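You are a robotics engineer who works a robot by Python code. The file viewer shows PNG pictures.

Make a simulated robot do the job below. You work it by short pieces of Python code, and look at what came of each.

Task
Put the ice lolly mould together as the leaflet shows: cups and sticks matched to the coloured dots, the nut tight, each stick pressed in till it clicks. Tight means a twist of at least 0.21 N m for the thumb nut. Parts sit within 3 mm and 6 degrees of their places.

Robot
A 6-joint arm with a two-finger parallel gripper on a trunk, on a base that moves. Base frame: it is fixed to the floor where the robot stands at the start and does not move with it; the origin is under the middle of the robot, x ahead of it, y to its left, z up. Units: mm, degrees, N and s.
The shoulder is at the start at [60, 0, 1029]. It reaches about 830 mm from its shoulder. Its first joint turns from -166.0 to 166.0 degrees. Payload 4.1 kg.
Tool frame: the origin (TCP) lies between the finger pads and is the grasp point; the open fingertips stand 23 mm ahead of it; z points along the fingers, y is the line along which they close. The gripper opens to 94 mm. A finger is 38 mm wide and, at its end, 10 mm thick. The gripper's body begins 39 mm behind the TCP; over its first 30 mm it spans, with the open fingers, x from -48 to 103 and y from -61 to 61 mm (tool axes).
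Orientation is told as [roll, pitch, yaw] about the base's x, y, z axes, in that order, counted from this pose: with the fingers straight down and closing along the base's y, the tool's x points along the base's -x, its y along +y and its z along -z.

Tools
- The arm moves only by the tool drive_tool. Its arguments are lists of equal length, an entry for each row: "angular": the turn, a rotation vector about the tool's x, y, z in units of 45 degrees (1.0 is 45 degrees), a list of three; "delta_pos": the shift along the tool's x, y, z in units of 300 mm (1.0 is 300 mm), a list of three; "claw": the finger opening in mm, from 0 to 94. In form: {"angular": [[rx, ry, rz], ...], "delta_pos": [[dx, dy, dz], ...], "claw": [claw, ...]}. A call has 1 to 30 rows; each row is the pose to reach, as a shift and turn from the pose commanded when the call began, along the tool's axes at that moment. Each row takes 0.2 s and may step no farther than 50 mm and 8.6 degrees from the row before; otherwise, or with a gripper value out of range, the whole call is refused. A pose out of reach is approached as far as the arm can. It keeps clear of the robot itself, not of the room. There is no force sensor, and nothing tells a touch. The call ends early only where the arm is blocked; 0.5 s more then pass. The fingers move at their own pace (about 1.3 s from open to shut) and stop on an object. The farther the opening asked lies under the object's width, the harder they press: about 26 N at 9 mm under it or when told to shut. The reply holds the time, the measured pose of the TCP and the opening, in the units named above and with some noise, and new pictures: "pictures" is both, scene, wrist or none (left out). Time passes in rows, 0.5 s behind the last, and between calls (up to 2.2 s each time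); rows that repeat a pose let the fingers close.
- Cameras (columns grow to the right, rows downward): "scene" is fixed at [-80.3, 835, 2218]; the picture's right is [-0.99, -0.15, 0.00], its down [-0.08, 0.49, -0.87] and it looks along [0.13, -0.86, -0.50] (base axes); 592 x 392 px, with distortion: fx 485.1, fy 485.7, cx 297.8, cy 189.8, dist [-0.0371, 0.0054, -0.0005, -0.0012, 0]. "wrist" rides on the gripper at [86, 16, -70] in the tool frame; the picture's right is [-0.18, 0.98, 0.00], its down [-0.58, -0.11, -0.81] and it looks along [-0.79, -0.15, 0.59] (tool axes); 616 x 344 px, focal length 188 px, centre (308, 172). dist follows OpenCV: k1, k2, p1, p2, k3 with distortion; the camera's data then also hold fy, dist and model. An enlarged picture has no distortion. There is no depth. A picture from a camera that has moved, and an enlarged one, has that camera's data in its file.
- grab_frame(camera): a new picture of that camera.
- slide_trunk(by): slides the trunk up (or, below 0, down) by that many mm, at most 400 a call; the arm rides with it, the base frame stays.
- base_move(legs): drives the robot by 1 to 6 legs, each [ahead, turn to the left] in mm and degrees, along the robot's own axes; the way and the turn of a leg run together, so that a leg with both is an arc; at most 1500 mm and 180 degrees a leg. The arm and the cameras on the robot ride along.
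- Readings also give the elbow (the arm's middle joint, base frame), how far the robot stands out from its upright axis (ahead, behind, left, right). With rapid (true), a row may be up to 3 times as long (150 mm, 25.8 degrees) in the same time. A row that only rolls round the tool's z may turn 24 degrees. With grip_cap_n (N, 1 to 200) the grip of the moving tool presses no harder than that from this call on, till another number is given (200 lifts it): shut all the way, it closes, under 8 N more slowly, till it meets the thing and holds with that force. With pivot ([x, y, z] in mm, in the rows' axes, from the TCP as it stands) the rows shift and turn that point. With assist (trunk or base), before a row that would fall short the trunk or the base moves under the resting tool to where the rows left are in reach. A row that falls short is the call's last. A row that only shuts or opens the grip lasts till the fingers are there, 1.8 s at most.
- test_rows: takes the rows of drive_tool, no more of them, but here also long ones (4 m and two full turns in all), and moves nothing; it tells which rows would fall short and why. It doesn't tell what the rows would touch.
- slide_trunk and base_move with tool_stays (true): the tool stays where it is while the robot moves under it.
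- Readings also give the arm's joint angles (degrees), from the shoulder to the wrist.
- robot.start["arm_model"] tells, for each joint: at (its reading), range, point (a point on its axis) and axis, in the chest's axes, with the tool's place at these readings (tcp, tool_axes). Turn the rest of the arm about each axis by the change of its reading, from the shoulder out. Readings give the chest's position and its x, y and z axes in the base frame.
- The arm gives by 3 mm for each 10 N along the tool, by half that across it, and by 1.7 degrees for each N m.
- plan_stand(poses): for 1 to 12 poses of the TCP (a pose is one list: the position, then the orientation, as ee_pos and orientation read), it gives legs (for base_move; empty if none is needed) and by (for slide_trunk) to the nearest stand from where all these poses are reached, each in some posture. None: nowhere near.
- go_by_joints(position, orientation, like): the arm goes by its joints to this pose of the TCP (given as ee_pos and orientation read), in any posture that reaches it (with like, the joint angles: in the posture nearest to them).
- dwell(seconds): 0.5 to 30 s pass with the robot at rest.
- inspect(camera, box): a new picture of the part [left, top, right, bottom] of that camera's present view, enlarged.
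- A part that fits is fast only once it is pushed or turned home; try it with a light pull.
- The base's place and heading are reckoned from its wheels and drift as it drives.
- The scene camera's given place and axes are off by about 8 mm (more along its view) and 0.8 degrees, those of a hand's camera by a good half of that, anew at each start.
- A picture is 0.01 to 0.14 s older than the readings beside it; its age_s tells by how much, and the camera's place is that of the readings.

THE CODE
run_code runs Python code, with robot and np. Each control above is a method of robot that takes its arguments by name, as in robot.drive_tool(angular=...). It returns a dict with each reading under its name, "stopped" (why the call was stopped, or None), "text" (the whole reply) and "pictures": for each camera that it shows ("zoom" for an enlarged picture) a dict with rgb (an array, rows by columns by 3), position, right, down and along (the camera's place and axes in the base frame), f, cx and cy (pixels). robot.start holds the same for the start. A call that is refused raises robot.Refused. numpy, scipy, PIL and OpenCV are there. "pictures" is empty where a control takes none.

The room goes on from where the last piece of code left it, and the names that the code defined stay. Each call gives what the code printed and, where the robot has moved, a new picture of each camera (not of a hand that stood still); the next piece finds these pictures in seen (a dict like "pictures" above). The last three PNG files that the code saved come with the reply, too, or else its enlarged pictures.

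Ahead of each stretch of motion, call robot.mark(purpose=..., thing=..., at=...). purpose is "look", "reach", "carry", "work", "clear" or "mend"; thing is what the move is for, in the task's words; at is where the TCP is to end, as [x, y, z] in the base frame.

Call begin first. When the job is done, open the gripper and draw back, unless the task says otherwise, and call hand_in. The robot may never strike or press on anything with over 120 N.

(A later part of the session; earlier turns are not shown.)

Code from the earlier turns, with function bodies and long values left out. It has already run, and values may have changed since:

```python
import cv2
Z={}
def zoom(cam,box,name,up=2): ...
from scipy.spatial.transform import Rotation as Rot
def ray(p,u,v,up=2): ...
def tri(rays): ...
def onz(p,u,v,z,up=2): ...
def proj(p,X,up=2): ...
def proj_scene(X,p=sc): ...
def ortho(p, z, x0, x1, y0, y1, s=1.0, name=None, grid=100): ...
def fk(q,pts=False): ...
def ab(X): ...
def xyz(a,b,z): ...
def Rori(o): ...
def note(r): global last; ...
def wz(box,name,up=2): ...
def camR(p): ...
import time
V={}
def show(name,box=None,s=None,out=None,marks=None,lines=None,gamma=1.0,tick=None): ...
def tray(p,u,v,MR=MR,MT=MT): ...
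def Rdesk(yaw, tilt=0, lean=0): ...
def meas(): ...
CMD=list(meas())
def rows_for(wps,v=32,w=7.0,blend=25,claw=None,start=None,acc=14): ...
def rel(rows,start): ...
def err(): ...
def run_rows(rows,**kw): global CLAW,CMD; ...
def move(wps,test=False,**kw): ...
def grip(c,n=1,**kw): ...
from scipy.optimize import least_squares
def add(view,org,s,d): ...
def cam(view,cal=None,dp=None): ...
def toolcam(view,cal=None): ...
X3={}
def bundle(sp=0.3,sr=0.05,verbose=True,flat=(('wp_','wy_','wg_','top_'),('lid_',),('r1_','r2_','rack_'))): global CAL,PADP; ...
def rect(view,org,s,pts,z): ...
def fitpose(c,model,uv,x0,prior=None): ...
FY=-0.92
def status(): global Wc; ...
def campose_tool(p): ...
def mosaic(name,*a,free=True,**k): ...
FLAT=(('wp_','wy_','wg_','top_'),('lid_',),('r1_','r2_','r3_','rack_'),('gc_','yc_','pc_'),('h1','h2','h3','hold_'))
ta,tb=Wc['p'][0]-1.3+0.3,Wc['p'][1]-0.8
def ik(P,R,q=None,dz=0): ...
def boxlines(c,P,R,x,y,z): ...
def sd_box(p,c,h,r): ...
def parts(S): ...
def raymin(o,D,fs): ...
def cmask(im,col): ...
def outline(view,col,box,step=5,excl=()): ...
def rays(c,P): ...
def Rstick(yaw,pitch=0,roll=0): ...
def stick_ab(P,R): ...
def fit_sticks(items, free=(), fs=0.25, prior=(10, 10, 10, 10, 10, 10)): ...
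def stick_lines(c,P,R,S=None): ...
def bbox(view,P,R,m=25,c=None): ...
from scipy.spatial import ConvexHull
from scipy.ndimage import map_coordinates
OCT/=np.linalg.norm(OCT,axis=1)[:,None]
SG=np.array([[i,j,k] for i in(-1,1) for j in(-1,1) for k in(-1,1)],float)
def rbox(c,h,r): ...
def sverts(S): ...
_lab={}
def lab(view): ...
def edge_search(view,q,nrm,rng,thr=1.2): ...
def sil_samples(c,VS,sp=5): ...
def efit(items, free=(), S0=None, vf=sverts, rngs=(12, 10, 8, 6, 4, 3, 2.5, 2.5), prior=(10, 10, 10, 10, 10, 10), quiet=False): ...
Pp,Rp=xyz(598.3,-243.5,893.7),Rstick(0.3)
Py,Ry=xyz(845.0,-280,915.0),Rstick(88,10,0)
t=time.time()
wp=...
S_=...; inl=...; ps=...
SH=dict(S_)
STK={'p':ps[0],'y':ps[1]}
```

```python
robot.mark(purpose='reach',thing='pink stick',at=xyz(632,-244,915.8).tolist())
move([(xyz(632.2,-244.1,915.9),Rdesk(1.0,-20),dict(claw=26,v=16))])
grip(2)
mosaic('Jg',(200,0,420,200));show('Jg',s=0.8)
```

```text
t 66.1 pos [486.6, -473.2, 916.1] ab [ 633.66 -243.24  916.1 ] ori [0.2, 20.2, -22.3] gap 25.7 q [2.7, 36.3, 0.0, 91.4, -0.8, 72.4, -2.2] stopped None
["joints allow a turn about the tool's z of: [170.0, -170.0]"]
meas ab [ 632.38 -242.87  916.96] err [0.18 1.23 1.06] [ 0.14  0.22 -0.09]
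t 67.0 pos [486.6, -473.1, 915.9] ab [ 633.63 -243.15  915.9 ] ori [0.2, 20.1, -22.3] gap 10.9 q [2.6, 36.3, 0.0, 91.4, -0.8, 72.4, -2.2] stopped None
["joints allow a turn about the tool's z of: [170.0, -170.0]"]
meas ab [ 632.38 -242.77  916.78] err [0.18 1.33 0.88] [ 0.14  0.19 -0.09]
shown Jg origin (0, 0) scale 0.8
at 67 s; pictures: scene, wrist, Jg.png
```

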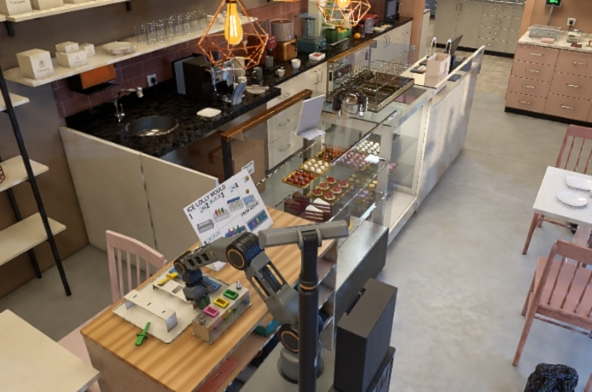

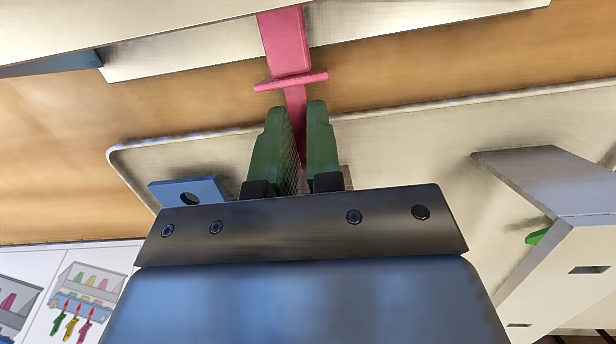

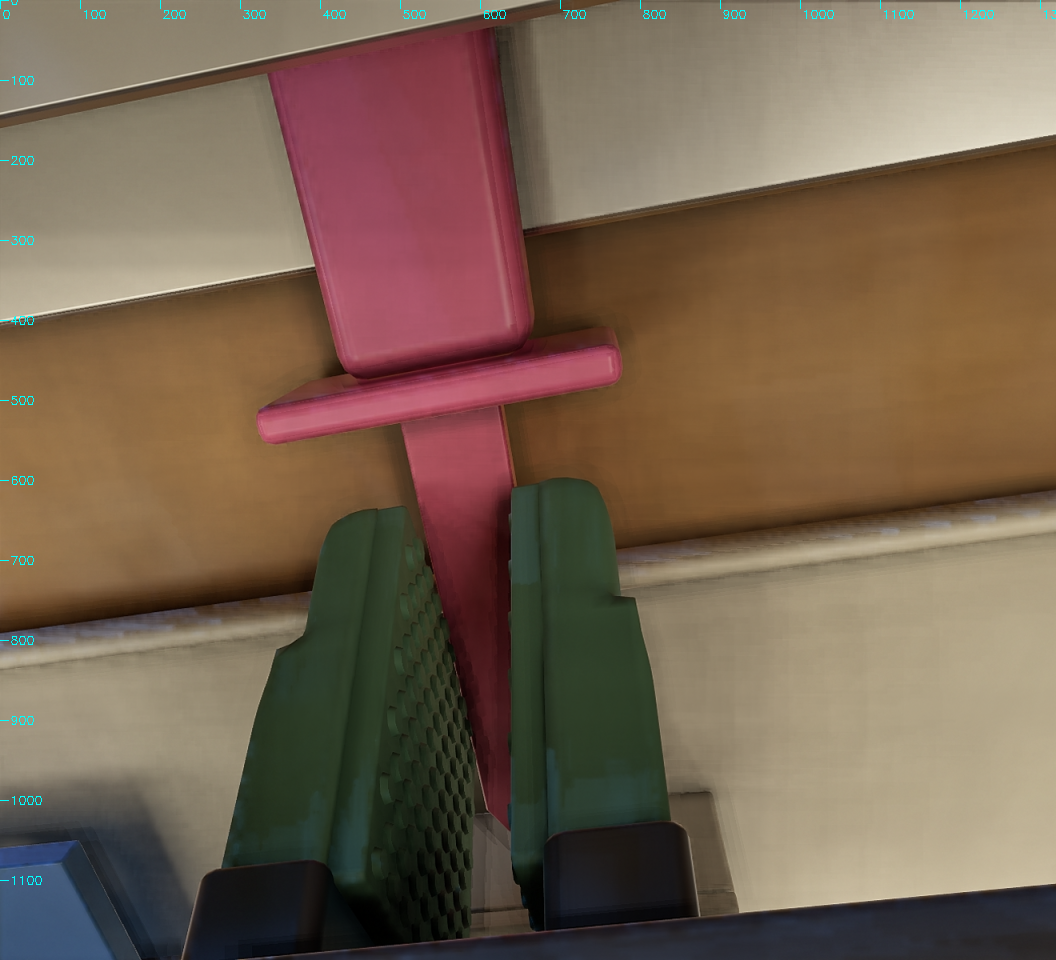

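```python
def inhand(view,Pw,Rw,rngs=(16,12,8,6,4,3,2.5),prior=(3,3,3,3,3,3),msk=None,guess=None):
    if guess is None:
        P,R=campose_tool(V[view]);guess=(R.T@(Pw-P),R.T@Rw)
    S,ps,inl=efit([(*guess,[(view,toolcam(view),msk)])],rngs=rngs,prior=prior)
    print('in hand',ps[0][0],'s',ps[0][1][:,0].round(3).tolist(),'w',ps[0][1][:,1].round(3).tolist())
    return ps[0],inl[view+'0']
def tool_for(H,Pw,Rw):
    R=Rw@H[1].T;return Pw-R@H[0],R
Hp,inl=inhand('Jg',*STK['p'],msk=lambda Q:Q[:,1]<600)
show('Jg',(200,0,900,700),s=1.2,lines=stick_lines(toolcam('Jg'),*Hp),marks=inl,out='o1')
ZT=882.6
Pd,Rd=tool_for(Hp,xyz(500,-482,ZT+11.15+0.7),Rstick(90,8,0))
print(ab(Pd),ik(Pd,Rd),'pad corners z',[(Pd+Rd@np.array([x,0,23]))[2] for x in(-19,19)])
R0=CMD[1]
wp=[(xyz(633.8,-244.1,938),R0,dict(v=12)),(xyz(640,-244.1,948),R0,dict(v=12)),(xyz(670,-246,958),R0,dict(v=20)),(xyz(672,-290,1000),Rdesk(8,-18)),(xyz(600,-440,1000),Rdesk(55,-14)),(Pd+[0,0,45],Rd),(Pd,Rd,dict(v=14))]
move(wp,test=True)
```

```text
['Jg 256/256'] sd [0.42 0.16 0.07 0.03 0.03 0.18]
in hand [24.79  0.13 32.63] s [-0.934, -0.005, -0.356] w [-0.006, 1.0, 0.001]
shown Jg origin (200, 0) scale 1.2
[ 500.01 -450.55  920.73] (array([  32.,   14.,  125.,  -19.,   36., -106.]), 0.0) pad corners z [np.float64(894.0683947217146), np.float64(902.5410282633782)]
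23 rows; every row is in reach
at 67 s; pictures: scene, wrist, o1.png
```

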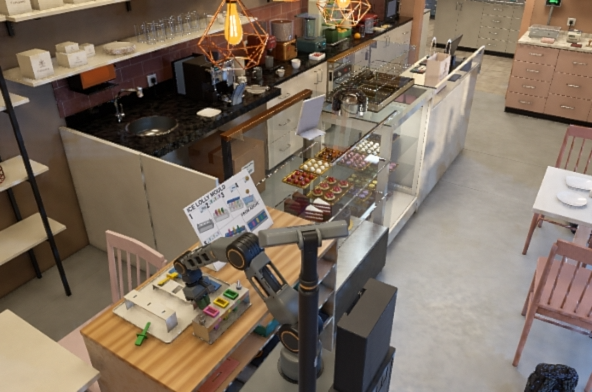

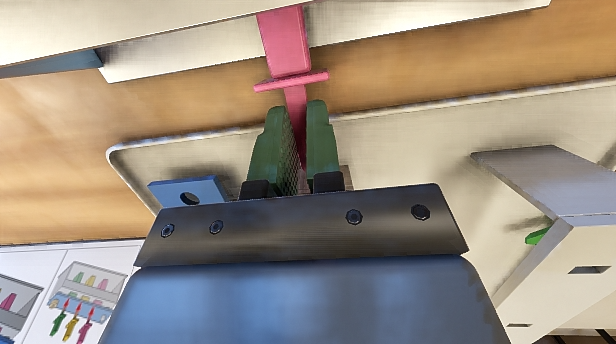

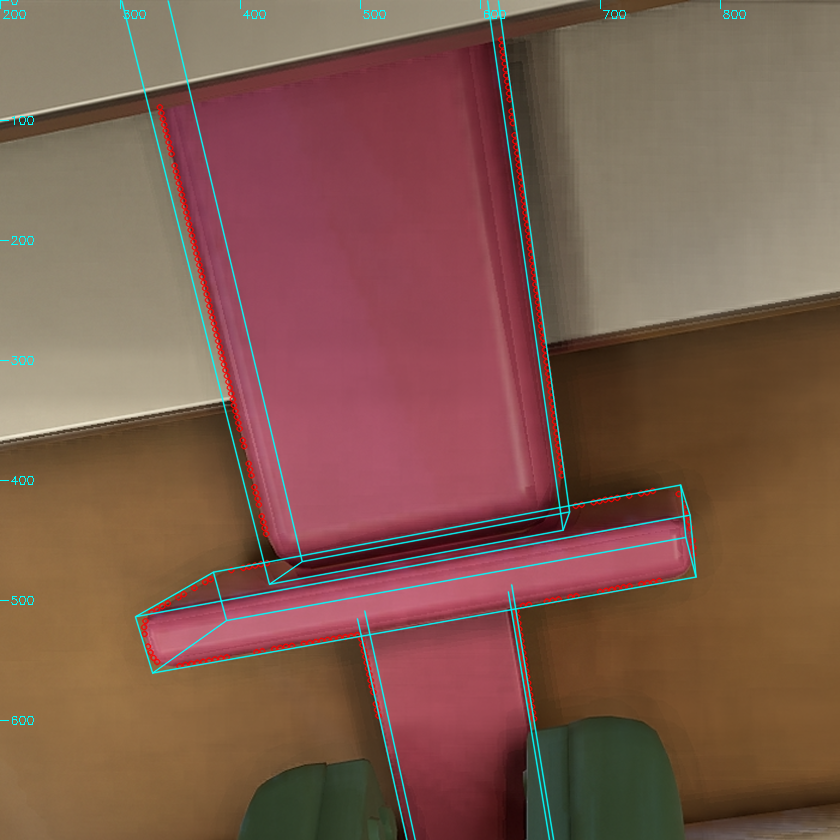

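```python
robot.mark(purpose='carry',thing='pink stick',at=Pd.tolist())
move(wp[:-2]+[(Pd+[0,0,45],Rd),(Pd+[0,0,14],Rd,dict(v=20))])
mosaic('K',(130,0,490,200))
Hp2,inl=inhand('K',None,None,guess=Hp,msk=lambda Q:Q[:,1]<600)
show('K',None,lines=stick_lines(toolcam('K'),*Hp2),out='o1')
```

```text
t 71.8 pos [283.3, -610.4, 934.1] ab [ 500.85 -449.44  934.1 ] ori [-0.1, 12.9, 67.0] gap 10.9 q [31.5, 12.2, 0.0, 124.4, -18.1, 38.1, -107.1] stopped None
["joints allow a turn about the tool's z of: [280.0, -60.0]"]
meas ab [ 498.12 -450.84  934.67] err [-1.89 -0.29 -0.06] [ 0.02  0.04 -0.08]
['K 291/291'] sd [0.35 0.15 0.06 0.03 0.03 0.16]
in hand [24.83  0.13 32.5 ] s [-0.934, -0.004, -0.358] w [-0.005, 1.0, 0.002]
shown K origin (0, 0) scale 0.6019
at 72 s; pictures: scene, wrist, o1.png
```

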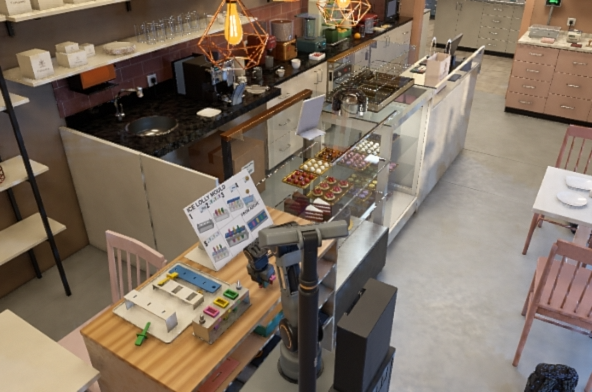

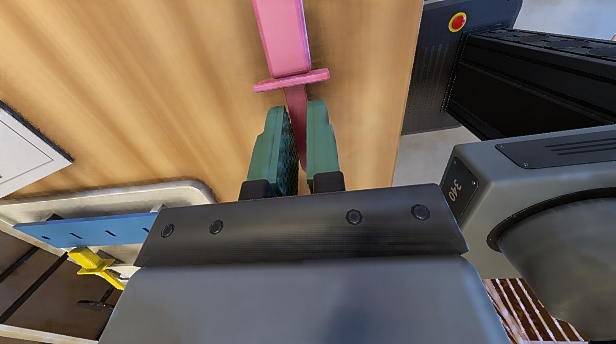

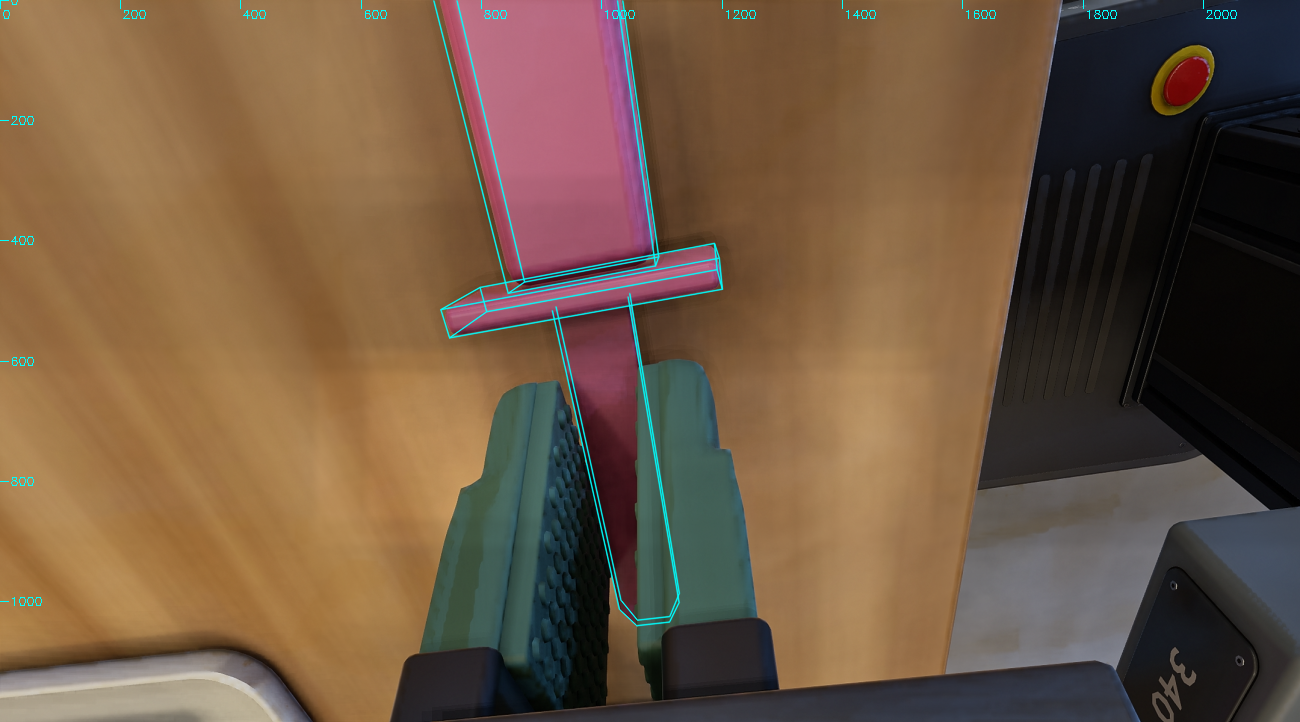

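```python
move([(Pd,Rd,dict(v=8))])
robot.mark(purpose='clear',thing='pink stick',at=(Pd+[0,0,50]).tolist())
grip(26)
mosaic('K2',(200,0,420,200))
Pw,Rw=campose_tool(V['K2']);g=(Pw+Rw@Hp[0],Rw@Hp[1])
S_,ps,inl=efit([(*g,[('K2',cam('K2'),None)])],rngs=(20,14,10,6,4,3,2.5));STK['p']=ps[0];print(stick_ab(*ps[0]))
show('K2',None,s=0.6,lines=stick_lines(cam('K2'),*ps[0]),out='o1')
Ryg=Rdesk(89.4,-8,-7);print(ab(Ryg[:,2]))
Pyg=xyz(845.6,-291.5,905.8)-Ryg@np.array([-19,0,23]);print(ab(Pyg),ik(Pyg,Ryg),ik(Pyg-45*Ryg[:,2],Ryg))
```

```text
t 72.8 pos [282.2, -611.9, 920.4] ab [ 500.43 -451.25  920.4 ] ori [-0.1, 12.9, 66.9] gap 10.9 q [31.6, 14.0, 0.0, 125.1, -19.1, 35.7, -105.8] stopped None
["joints allow a turn about the tool's z of: [280.0, -60.0]"]
meas ab [ 498.36 -450.55  919.56] err [-1.65  0.   -1.16] [ 0.   -0.04 -0.01]
t 73.6 pos [282.2, -611.8, 920.4] ab [ 500.39 -451.16  920.4 ] ori [-0.1, 12.9, 66.9] gap 26.2 q [31.6, 14.0, 0.0, 125.1, -19.1, 35.7, -105.8] stopped None
["joints allow a turn about the tool's z of: [280.0, -60.0]"]
meas ab [ 498.31 -450.46  919.56] err [-1.7   0.09 -1.16] [ 0.   -0.04 -0.01]
['K2 433/435'] sd [0.34 0.1  0.03 0.03 0.02 0.12]
(array([ 499.59, -481.89,  891.79]), array([90.1 ,  7.72, -0.25]))
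shown K2 origin (0, 0) scale 0.6
[ 0.12 -0.14 -0.98]
[ 842.63 -307.11  931.05] (array([  6.,  63.,  38.,  -8.,  71., -93.]), 0.0) (array([  5.,  60.,  37.,  -8.,  75., -93.]), 0.0)
at 74 s; pictures: scene, wrist, o1.png
```

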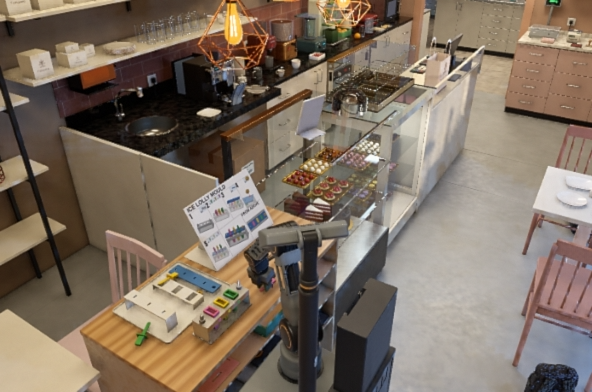

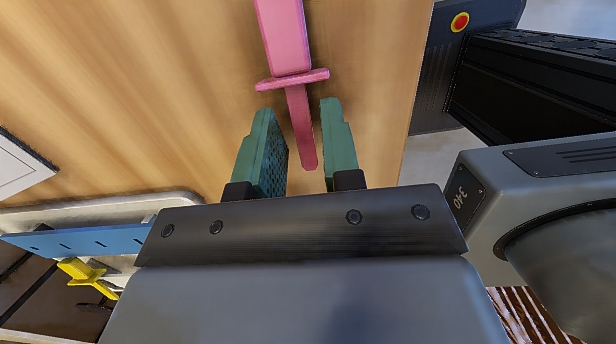

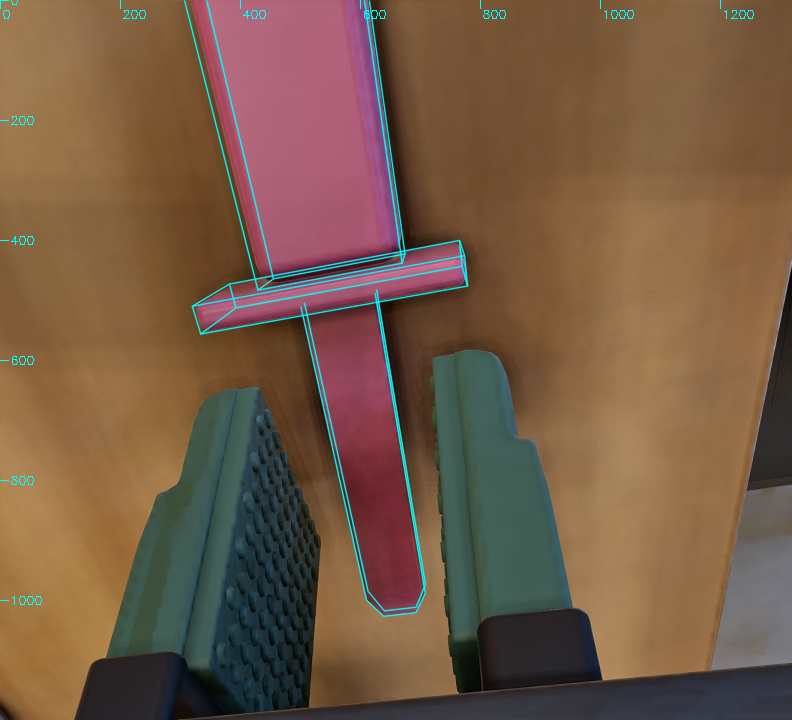

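```python
ZT=881.0
print('leaflet',ab(onz(cam('C'),1500+464/.8,820/.8,ZT+2,1)),ab(onz(cam('C'),1500+1058/.8,681/.8,ZT+2,1)))
o,d=ray(dict(cam('S'),f=Z['desk']['f'],cx=Z['desk']['cx'],cy=Z['desk']['cy']),470,135)
for z in(1050,1100,1150):print(ab(o+d*(z-o[2])/d[2]))
robot.mark(purpose='reach',thing='yellow stick',at=Pyg.tolist())
wp=[(xyz(502,-448,965),Rd),(xyz(610,-410,1005),Rdesk(90,-11,-2),dict(claw=36)),(xyz(690,-315,1000),Rdesk(89.4,-9,-5)),(Pyg-42*Ryg[:,2],Ryg)]
move(wp,test=True)
```

```text
leaflet [ 735.15 -438.85  883.  ] [ 923.65 -437.19  883.  ]
[ 996.6 -548.3 1050. ]
[ 936.96 -493.31 1100.  ]
[ 877.33 -438.31 1150.  ]
16 rows; every row is in reach
at 74 s; pictures: scene, wrist
```

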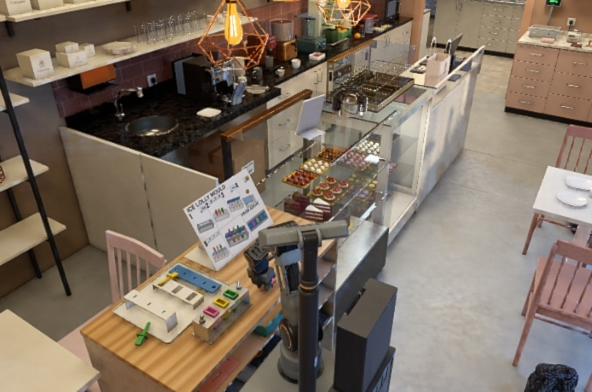

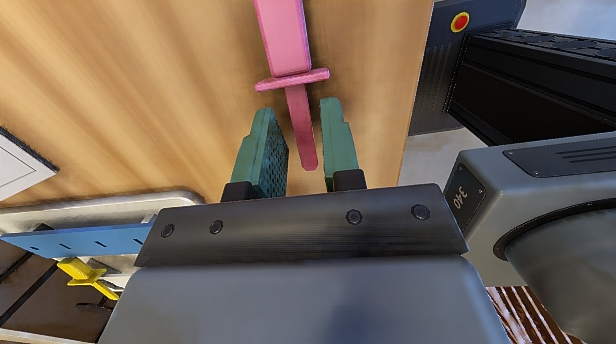

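```python
move(wp)
mosaic('L',(60,0,560,205))
S_,ps,inl=efit([(*STK['y'],[('L',cam('L'),None)])],rngs=(20,14,10,6,4,3,2.5));print(stick_ab(*ps[0]),stick_ab(*STK['y']))
show('L',(600,0,2100,1230),s=0.8,lines=stick_lines(cam('L'),*ps[0]),out='o1');show('L',(1800,0,3000,1230),s=0.8,out='o2')
```

```text
t 77.3 pos [650.5, -606.5, 971.8] ab [ 836.82 -301.2   971.8 ] ori [-7.0, 8.0, 66.1] gap 36.0 q [5.3, 60.2, 0.0, 37.1, -7.8, 75.3, -92.7] stopped None
["joints allow a turn about the tool's z of: [260.0, -80.0]"]
meas ab [ 837.34 -301.65  972.89] err [-0.23 -0.4   0.56] [ 0.06 -0.   -0.02]
['L 263/263'] sd [0.55 0.17 0.06 0.08 0.05 0.19]
(array([ 844.73, -279.81,  915.33]), array([89.55, 10.84, -0.38])) (array([ 845.06, -279.7 ,  915.32]), array([89.44, 10.57,  0.24]))
shown L origin (600, 0) scale 0.8
shown L origin (1800, 0) scale 0.8
at 77 s; pictures: scene, wrist, o1.png, o2.png
```

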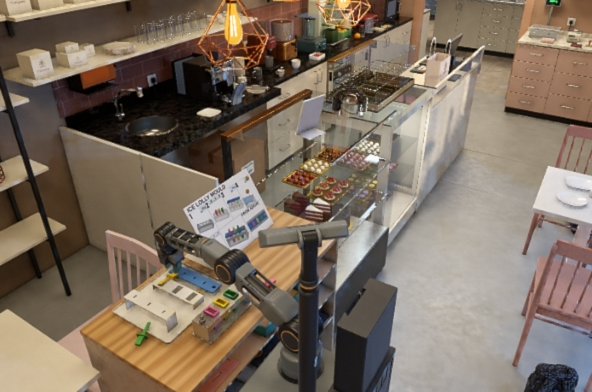

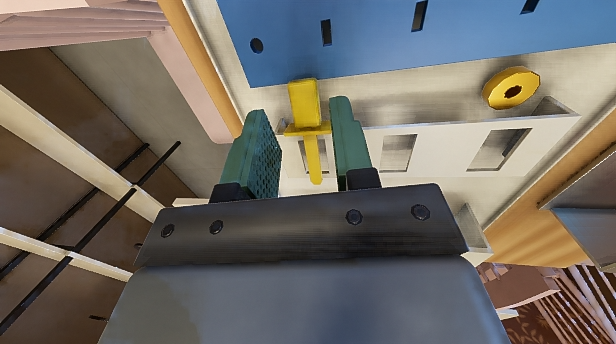

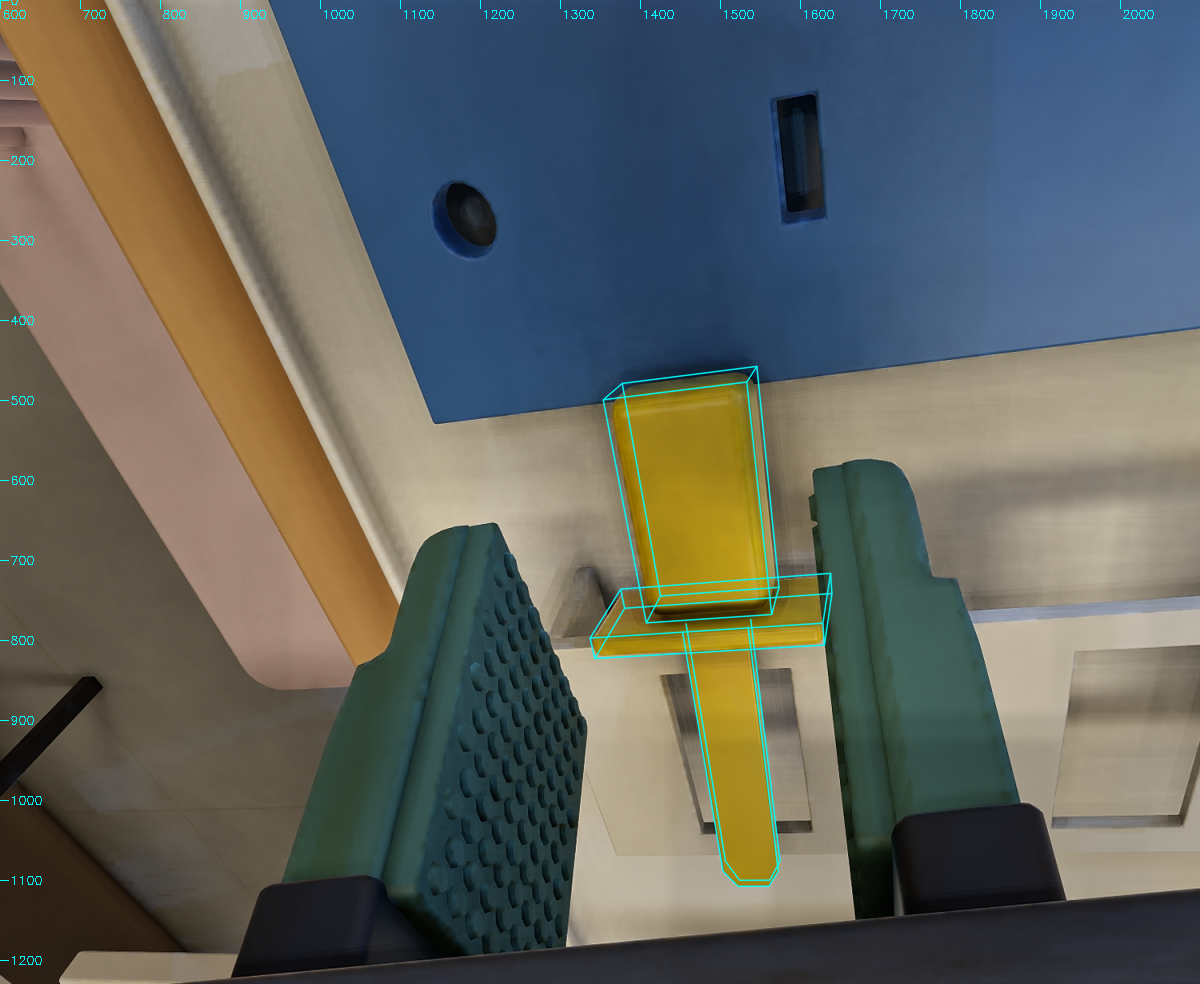

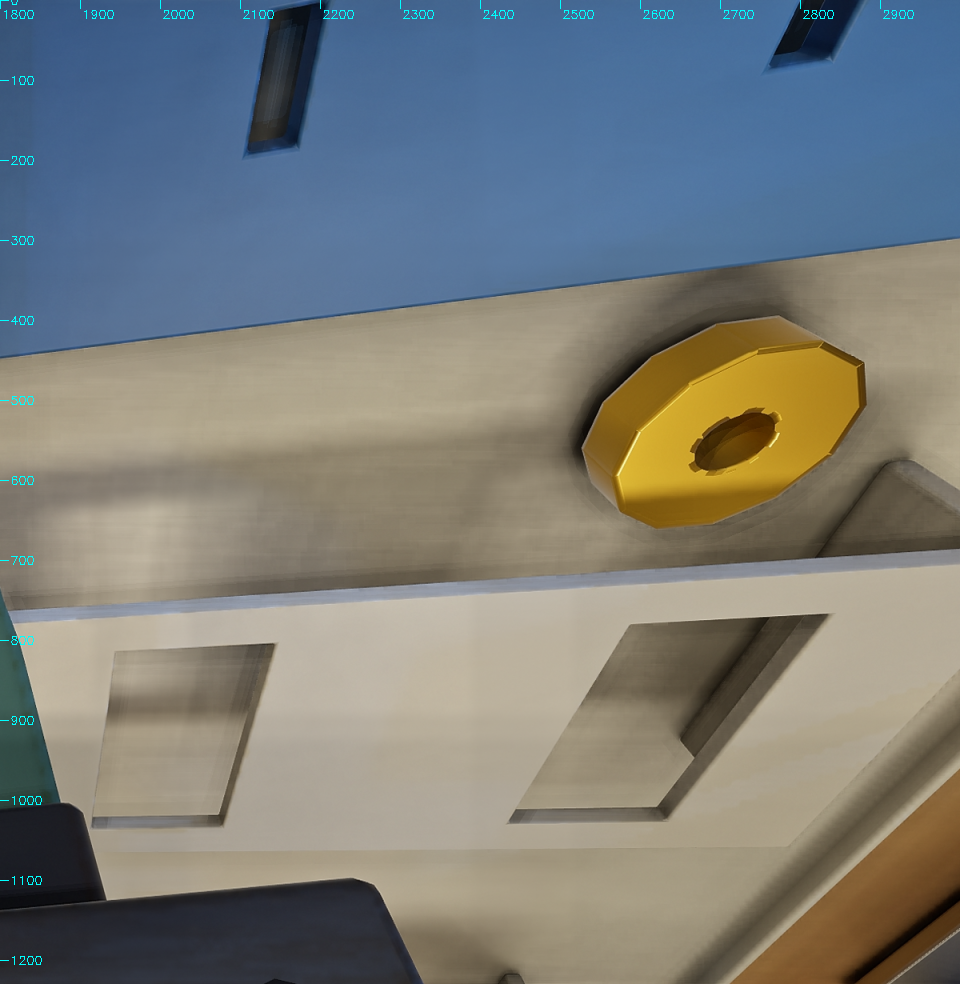

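```python
move([(Pyg,Ryg,dict(claw=33,v=15))])
grip(12)
mosaic('Lg',(200,0,420,200))
g=(STK['y'][0]+[0,0,1],STK['y'][1]@Rot.from_euler('x',-5,degrees=True).as_matrix())
Hy,inl=inhand('Lg',*g,rngs=(24,16,12,8,6,4,3,2.5),prior=(5,5,5,3,3,3))
show('Lg',None,s=0.8,lines=stick_lines(toolcam('Lg'),*Hy),marks=inl,out='o1')
```

```text
t 78.7 pos [652.8, -614.5, 929.8] ab [ 842.09 -307.64  929.8 ] ori [-7.0, 8.0, 66.1] gap 33.0 q [5.8, 63.1, 0.0, 38.6, -7.9, 70.9, -92.5] stopped None
["joints allow a turn about the tool's z of: [260.0, -80.0]"]
meas ab [ 841.57 -308.13  931.15] err [-1.07 -1.02  0.09] [-0.04  0.03 -0.14]
t 79.7 pos [652.9, -614.6, 929.7] ab [ 842.22 -307.7   929.7 ] ori [-7.0, 8.1, 66.1] gap 21.6 q [5.8, 63.2, 0.0, 38.5, -7.9, 70.9, -92.5] stopped None
["joints allow a turn about the tool's z of: [260.0, -80.0]"]
meas ab [ 841.69 -308.19  931.03] err [-0.94 -1.08 -0.02] [-0.05  0.03 -0.13]
['Lg 69/77'] sd [0.77 1.34 0.22 0.22 0.12 0.52]
in hand [-31.91  -1.72  15.89] s [-0.948, 0.011, -0.319] w [-0.021, 0.995, 0.098]
shown Lg origin (0, 0) scale 0.8
at 80 s; pictures: scene, wrist, o1.png
```

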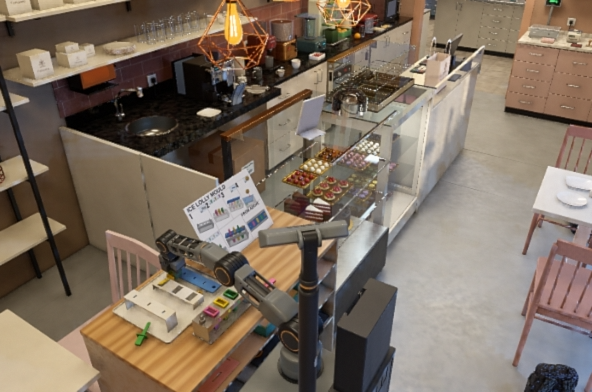

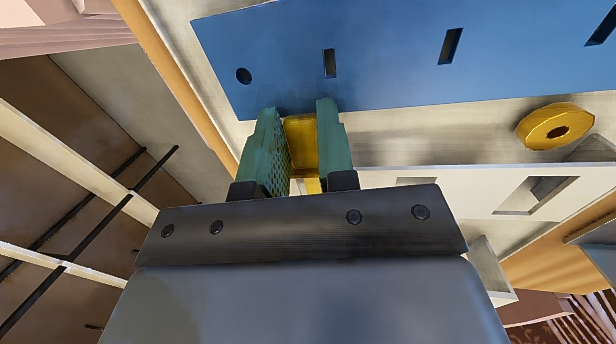

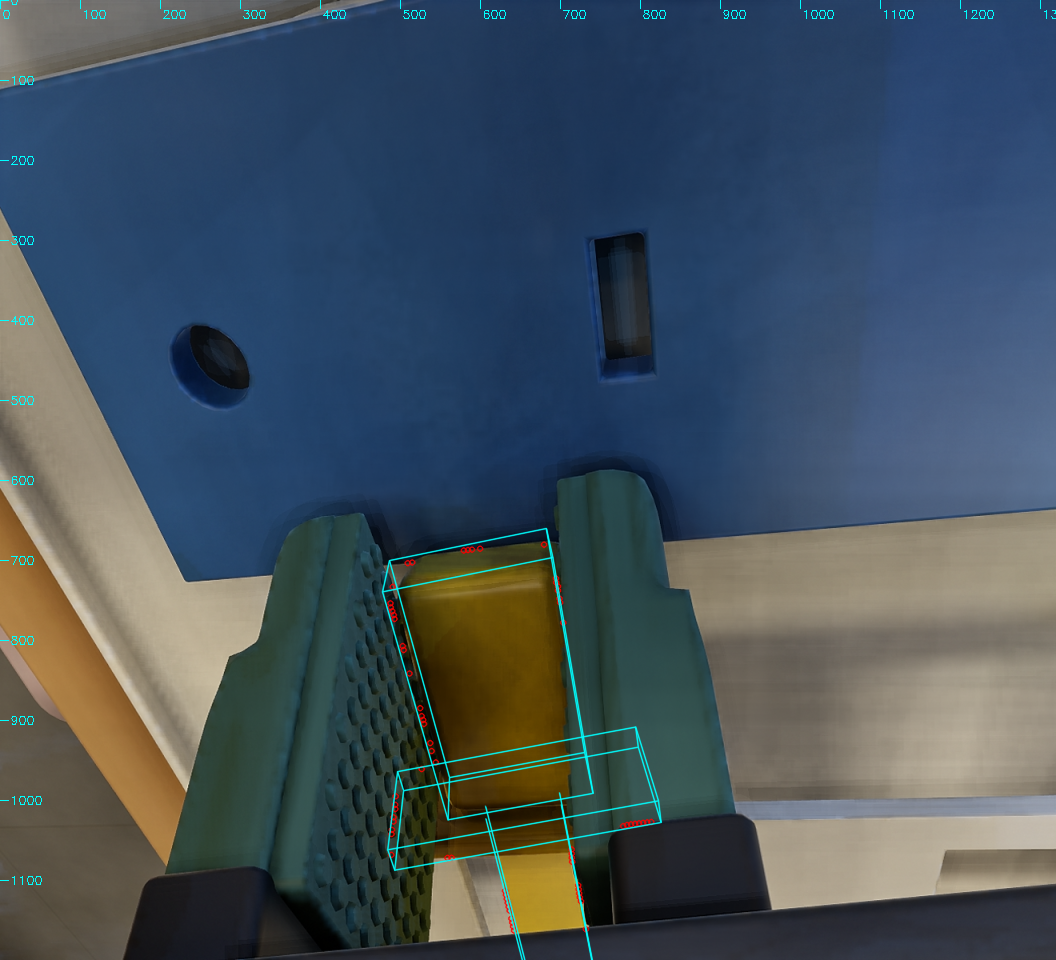

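```python
Pw,Rw=campose_tool(V['Lg']);Hy=(Rw.T@(STK['y'][0]-Pw),Rw.T@STK['y'][1]);print(Hy[0],Hy[1].round(3).tolist())
Pd,Rd=tool_for(Hy,xyz(585,-482,ZT+11.15+1.5),Rstick(90,8,0))
Rd=Rdesk(90,-10.5,-3);Pd=xyz(585,-482,ZT+11.15+2)-Rd@Hy[0]
print(ab(Pd),'pad corners',[round((Pd+Rd@np.array([x,y,23]))[2]-ZT,1) for x in(-19,19) for y in(-23,23)])
robot.mark(purpose='carry',thing='yellow stick',at=Pd.tolist())
wp=[(Pyg+xyz(-3,-1,30),Ryg,dict(v=18)),(xyz(800,-305,985),Ryg),(xyz(680,-325,990),Rdesk(90,-9,-5)),(xyz(622,-430,985),Rd),(Pd+[0,0,50],Rd),(Pd+[0,0,14],Rd,dict(v=20))]
move(wp,test=True)
move(wp)
mosaic('M',(130,0,490,200));show('M',(500,400,1500,1200),s=1.1,lines=stick_lines(toolcam('M'),*Hy),out='o1')
```

```text
[-29.87  -1.14  11.43] [[-0.948, 0.004, 0.319], [-0.036, 0.992, -0.12], [-0.317, -0.125, -0.94]]
[ 583.26 -509.3   910.75] pad corners [np.float64(4.9), np.float64(2.5), np.float64(11.8), np.float64(9.4)]
17 rows; every row is in reach
t 83.4 pos [335.7, -698.8, 924.7] ab [ 583.84 -510.05  924.7 ] ori [-3.1, 10.5, 66.9] gap 21.6 q [34.0, 27.6, 0.0, 102.8, -10.7, 41.7, -116.0] stopped None
["joints allow a turn about the tool's z of: [280.0, -50.0]"]
meas ab [ 582.16 -509.48  924.4 ] err [-1.11 -0.18 -0.35] [0.01 0.02 0.24]
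shown M origin (500, 400) scale 1.1
at 83 s; pictures: scene, wrist, o1.png
```

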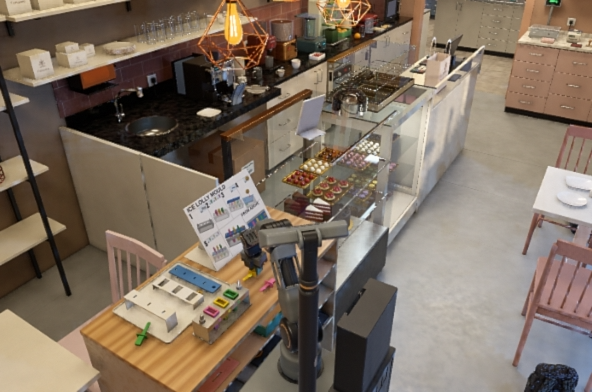

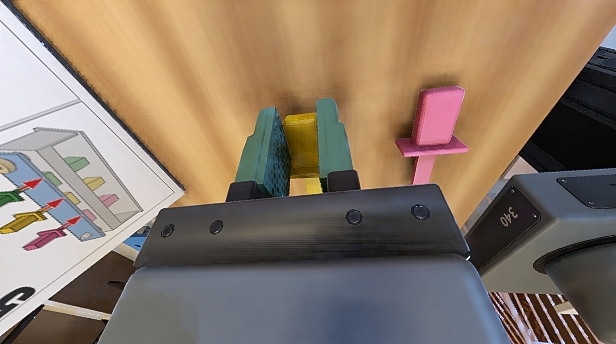

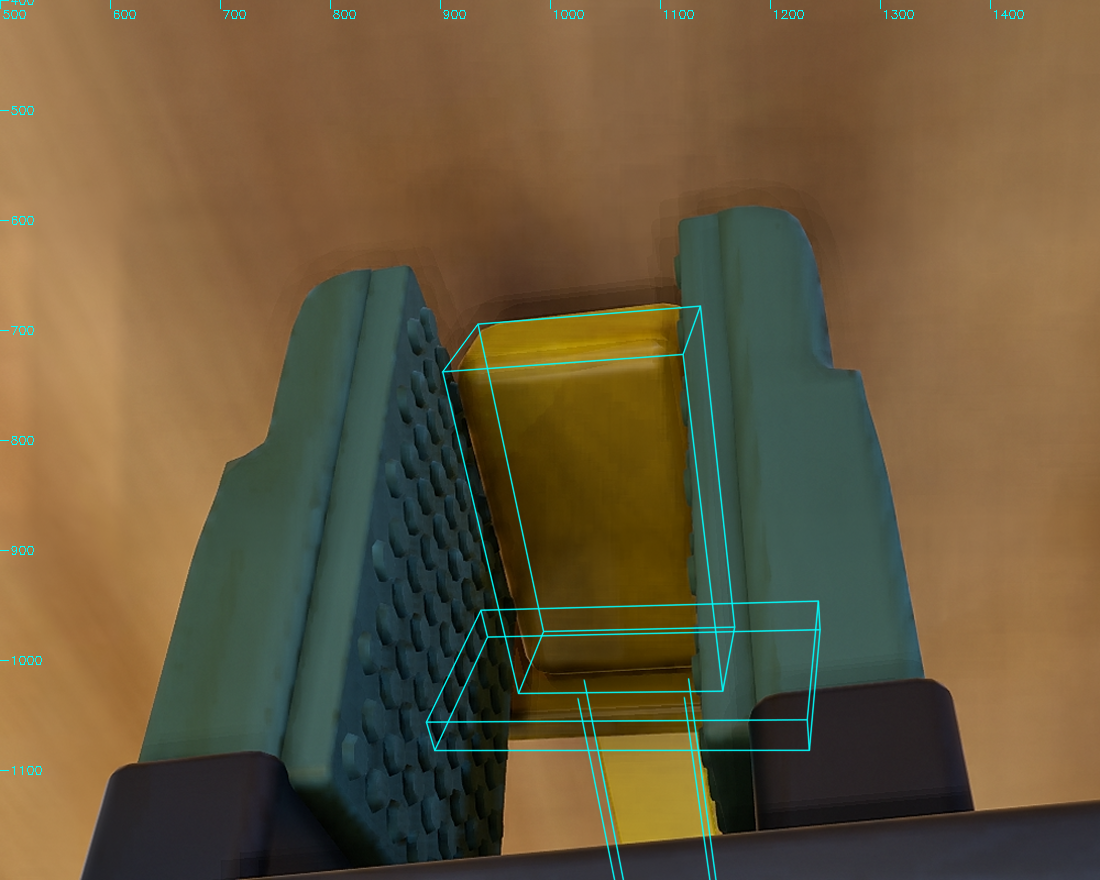

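```python
move([(Pd+[0,0,0.3],Rd,dict(v=8))])
robot.mark(purpose='clear',thing='yellow stick',at=(Pd+[0,0,50]).tolist())
grip(35)
def ring(r,z,n=24,ph=0): a=np.arange(n)*2*np.pi/n+ph;return np.stack([r*np.cos(a),r*np.sin(a),np.full(n,z)],1)
def post(S): return [np.vstack([ring(S['R'],-S['H']),ring(S['R'],0)]),np.vstack([ring(S['r'],0),ring(S['r'],S['h']-S['c']),ring(S['rt'],S['h'])])]
def ringlines(c,P,R,rs): return [proj(c,np.vstack([ring(r,z),ring(r,z)[:1]])@R.T+P,1) for r,z in rs]
pri=(0.01,0.01,0.01,3,3,3)
Ss,ps,inl=efit([(np.r_[X3['stud'][:2],972.5],np.eye(3),[(v,cam(v),None) for v in 'ABDG'])],free=['R','H','r','h','c','rt'],S0=dict(R=11.5,H=15,r=4,h=22,c=1.5,rt=3),vf=post,prior=pri,rngs=(10,8,6,4,3,2.5))
STUD=ps[0][0];print(ab(STUD),Ss)
show('D',(880,560,1220,1000),s=2,lines=ringlines(cam('D'),STUD,np.eye(3),[(Ss['R'],0),(Ss['R'],-Ss['H']),(Ss['r'],0),(Ss['rt'],Ss['h'])]),marks=inl['D0'],out='o1')
Sp,ps,inl=efit([(np.r_[X3['peg'][:2],972.5],np.eye(3),[(v,cam(v),None) for v in 'ACI'])],free=['R','H','r','h','c','rt'],S0=dict(R=11.5,H=15,r=7,h=15.5,c=6,rt=4.5),vf=post,prior=pri,rngs=(10,8,6,4,3,2.5))
PEG=ps[0][0];print(ab(PEG),Sp)
show('I',(1330,400,1680,820),s=2,lines=ringlines(cam('I'),PEG,np.eye(3),[(Sp['R'],0),(Sp['R'],-Sp['H']),(Sp['r'],0),(Sp['rt'],Sp['h'])]),marks=inl['I0'],out='o2')
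print(np.linalg.norm((PEG-STUD)[:2]),np.linalg.norm(X3['lid_big']-X3['lid_small']))
```

```text
t 84.6 pos [334.4, -697.7, 910.7] ab [ 582.21 -509.55  910.7 ] ori [-3.0, 10.5, 66.9] gap 21.6 q [34.0, 29.0, 0.0, 103.5, -11.1, 39.7, -115.4] stopped None
["joints allow a turn about the tool's z of: [280.0, -50.0]"]
meas ab [ 581.23 -509.38  910.69] err [-2.04 -0.08 -0.36] [-0.02 -0.06  0.04]
t 85.4 pos [334.3, -697.4, 910.5] ab [ 582.   -509.31  910.5 ] ori [-3.0, 10.5, 66.9] gap 35.6 q [34.0, 28.9, 0.0, 103.4, -11.1, 39.9, -115.4] stopped None
["joints allow a turn about the tool's z of: [280.0, -50.0]"]
meas ab [ 580.97 -508.91  910.05] err [-2.3   0.39 -1.  ] [ 0.03 -0.08  0.15]
['A 35/36', 'B 12/32', 'D 84/85', 'G 71/74'] sd [0.02 0.02 0.02 0.05 0.15 0.15]
[ 536.71 -341.95  972.17] {'R': 10.86635955949063, 'H': 13.527676147617033, 'r': 3.873825351832668, 'h': 23.085698978866784, 'c': 2.086043690406136, 'rt': 2.917103232997656}
shown D origin (880, 560) scale 2
['A 37/39', 'C 91/92', 'I 146/148'] sd [0.02 0.02 0.02 0.05 0.02 0.11]
[ 539.92 -137.09  970.82] {'R': 10.974395767055837, 'H': 12.96611320557232, 'r': 6.98474051648137, 'h': 17.892284385628468, 'c': 3.924888085267634, 'rt': 4.520241269765186}
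shown I origin (1330, 400) scale 2
204.87956423395943 206.02014074400307
at 85 s; pictures: scene, wrist, o1.png, o2.png
```

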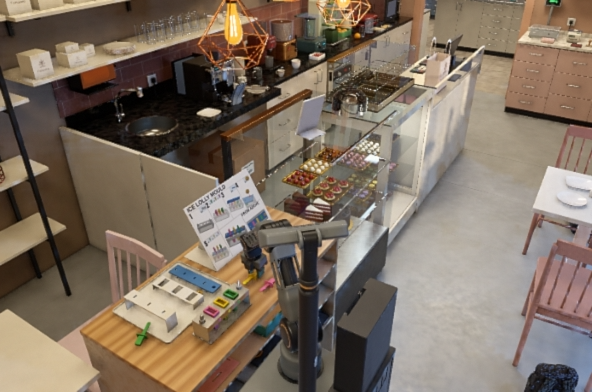

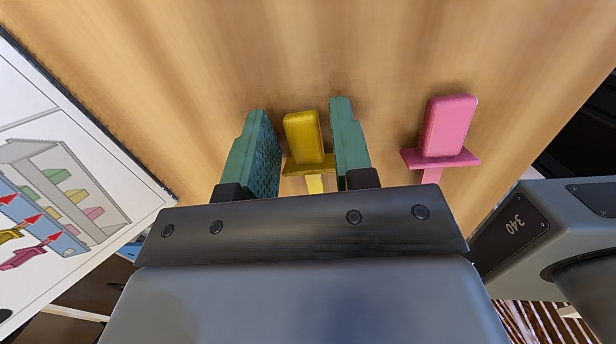

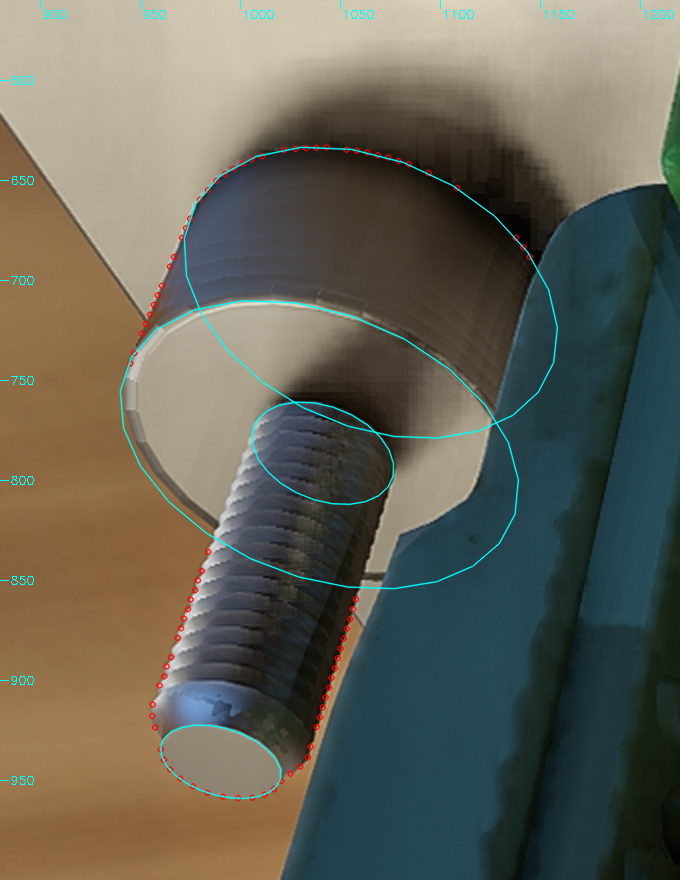

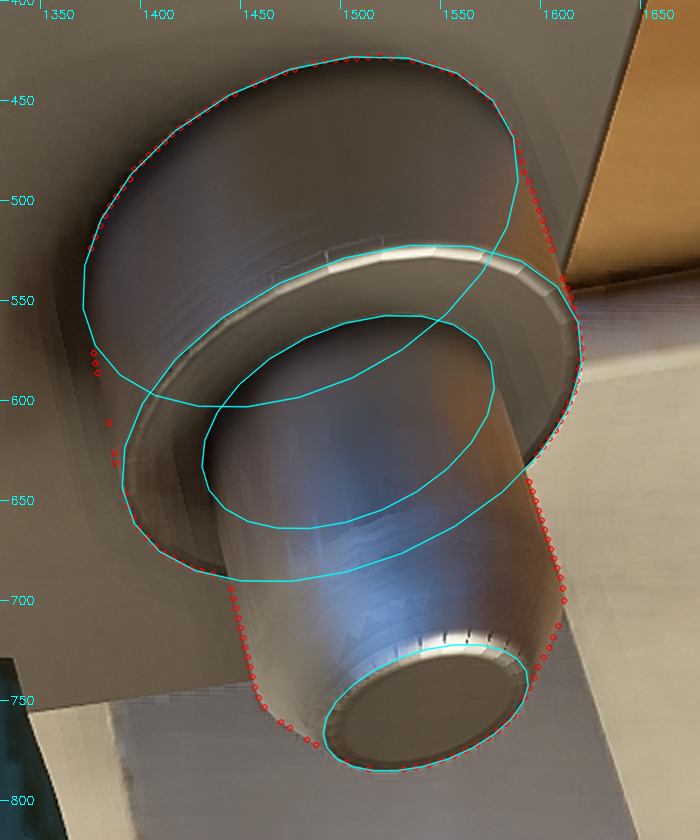

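```python
mosaic('M2',(250,70,500,200))
S_,ps,inl=efit([(xyz(585,-482,ZT+11.2),Rstick(90,8),[('M2',cam('M2'),lambda Q:Q[:,1]<660)]),(*STK['p'],[('M2',cam('M2'),lambda Q:Q[:,1]<660)])],rngs=(24,20,14,10,6,4,3,2.5),prior=(1,1,5,5,5,2))
print(stick_ab(*ps[0]),stick_ab(*ps[1]));STK['y']=ps[0]
show('M2',None,s=0.8,lines=stick_lines(cam('M2'),*ps[0])+stick_lines(cam('M2'),*ps[1]),out='o1')
LB,LS=ab(X3['lid_big']),ab(X3['lid_small']);LY=np.degrees(np.arctan2(*(LS-LB)[1::-1]));print(LB,LS,LY)
ga=817;gb=LB[1]+(LS[1]-LB[1])*(ga-LB[0])/(LS[0]-LB[0])
robot.mark(purpose='reach',thing='lid',at=xyz(ga,gb,916).tolist())
wp=[(Pd+[0,0,55],Rd),(xyz(640,-430,985),Rdesk(60,-6),dict(claw=72)),(xyz(720,-350,980),Rdesk(18,0)),(xyz(ga,gb,958),Rdesk(LY))]
move(wp,test=True)
move(wp)
mosaic('N',(60,0,560,205));show('N',(700,0,2200,1230),s=0.8,out='o2')
```

```text
['M2 204/204', 'M2 238/250'] sd [0.3  0.27 0.12 0.07 0.05 0.13 0.37 0.37 0.24 0.07 0.08 0.12]
(array([ 582.62, -482.86,  890.4 ]), array([91.67,  8.2 ,  0.21])) (array([ 499.56, -481.82,  890.47]), array([90.07,  8.  , -0.18]))
shown M2 origin (0, 0) scale 0.8
[ 667.61 -342.1   901.41] [ 873.63 -343.25  901.5 ] -0.3199805023661215
17 rows; every row is in reach
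t 89.4 pos [616.1, -636.5, 957.6] ab [ 817.02 -342.32  957.6 ] ori [0.0, 0.1, -23.5] gap 71.4 q [11.3, 64.3, 0.0, 31.2, 0.1, 84.5, -10.1] stopped None
["joints allow a turn about the tool's z of: [180.0, -160.0]"]
meas ab [ 816.81 -341.91  957.71] err [-0.19  1.03 -0.29] [0.05 0.12 0.05]
shown N origin (700, 0) scale 0.8
at 89 s; pictures: scene, wrist, o1.png, o2.png
```

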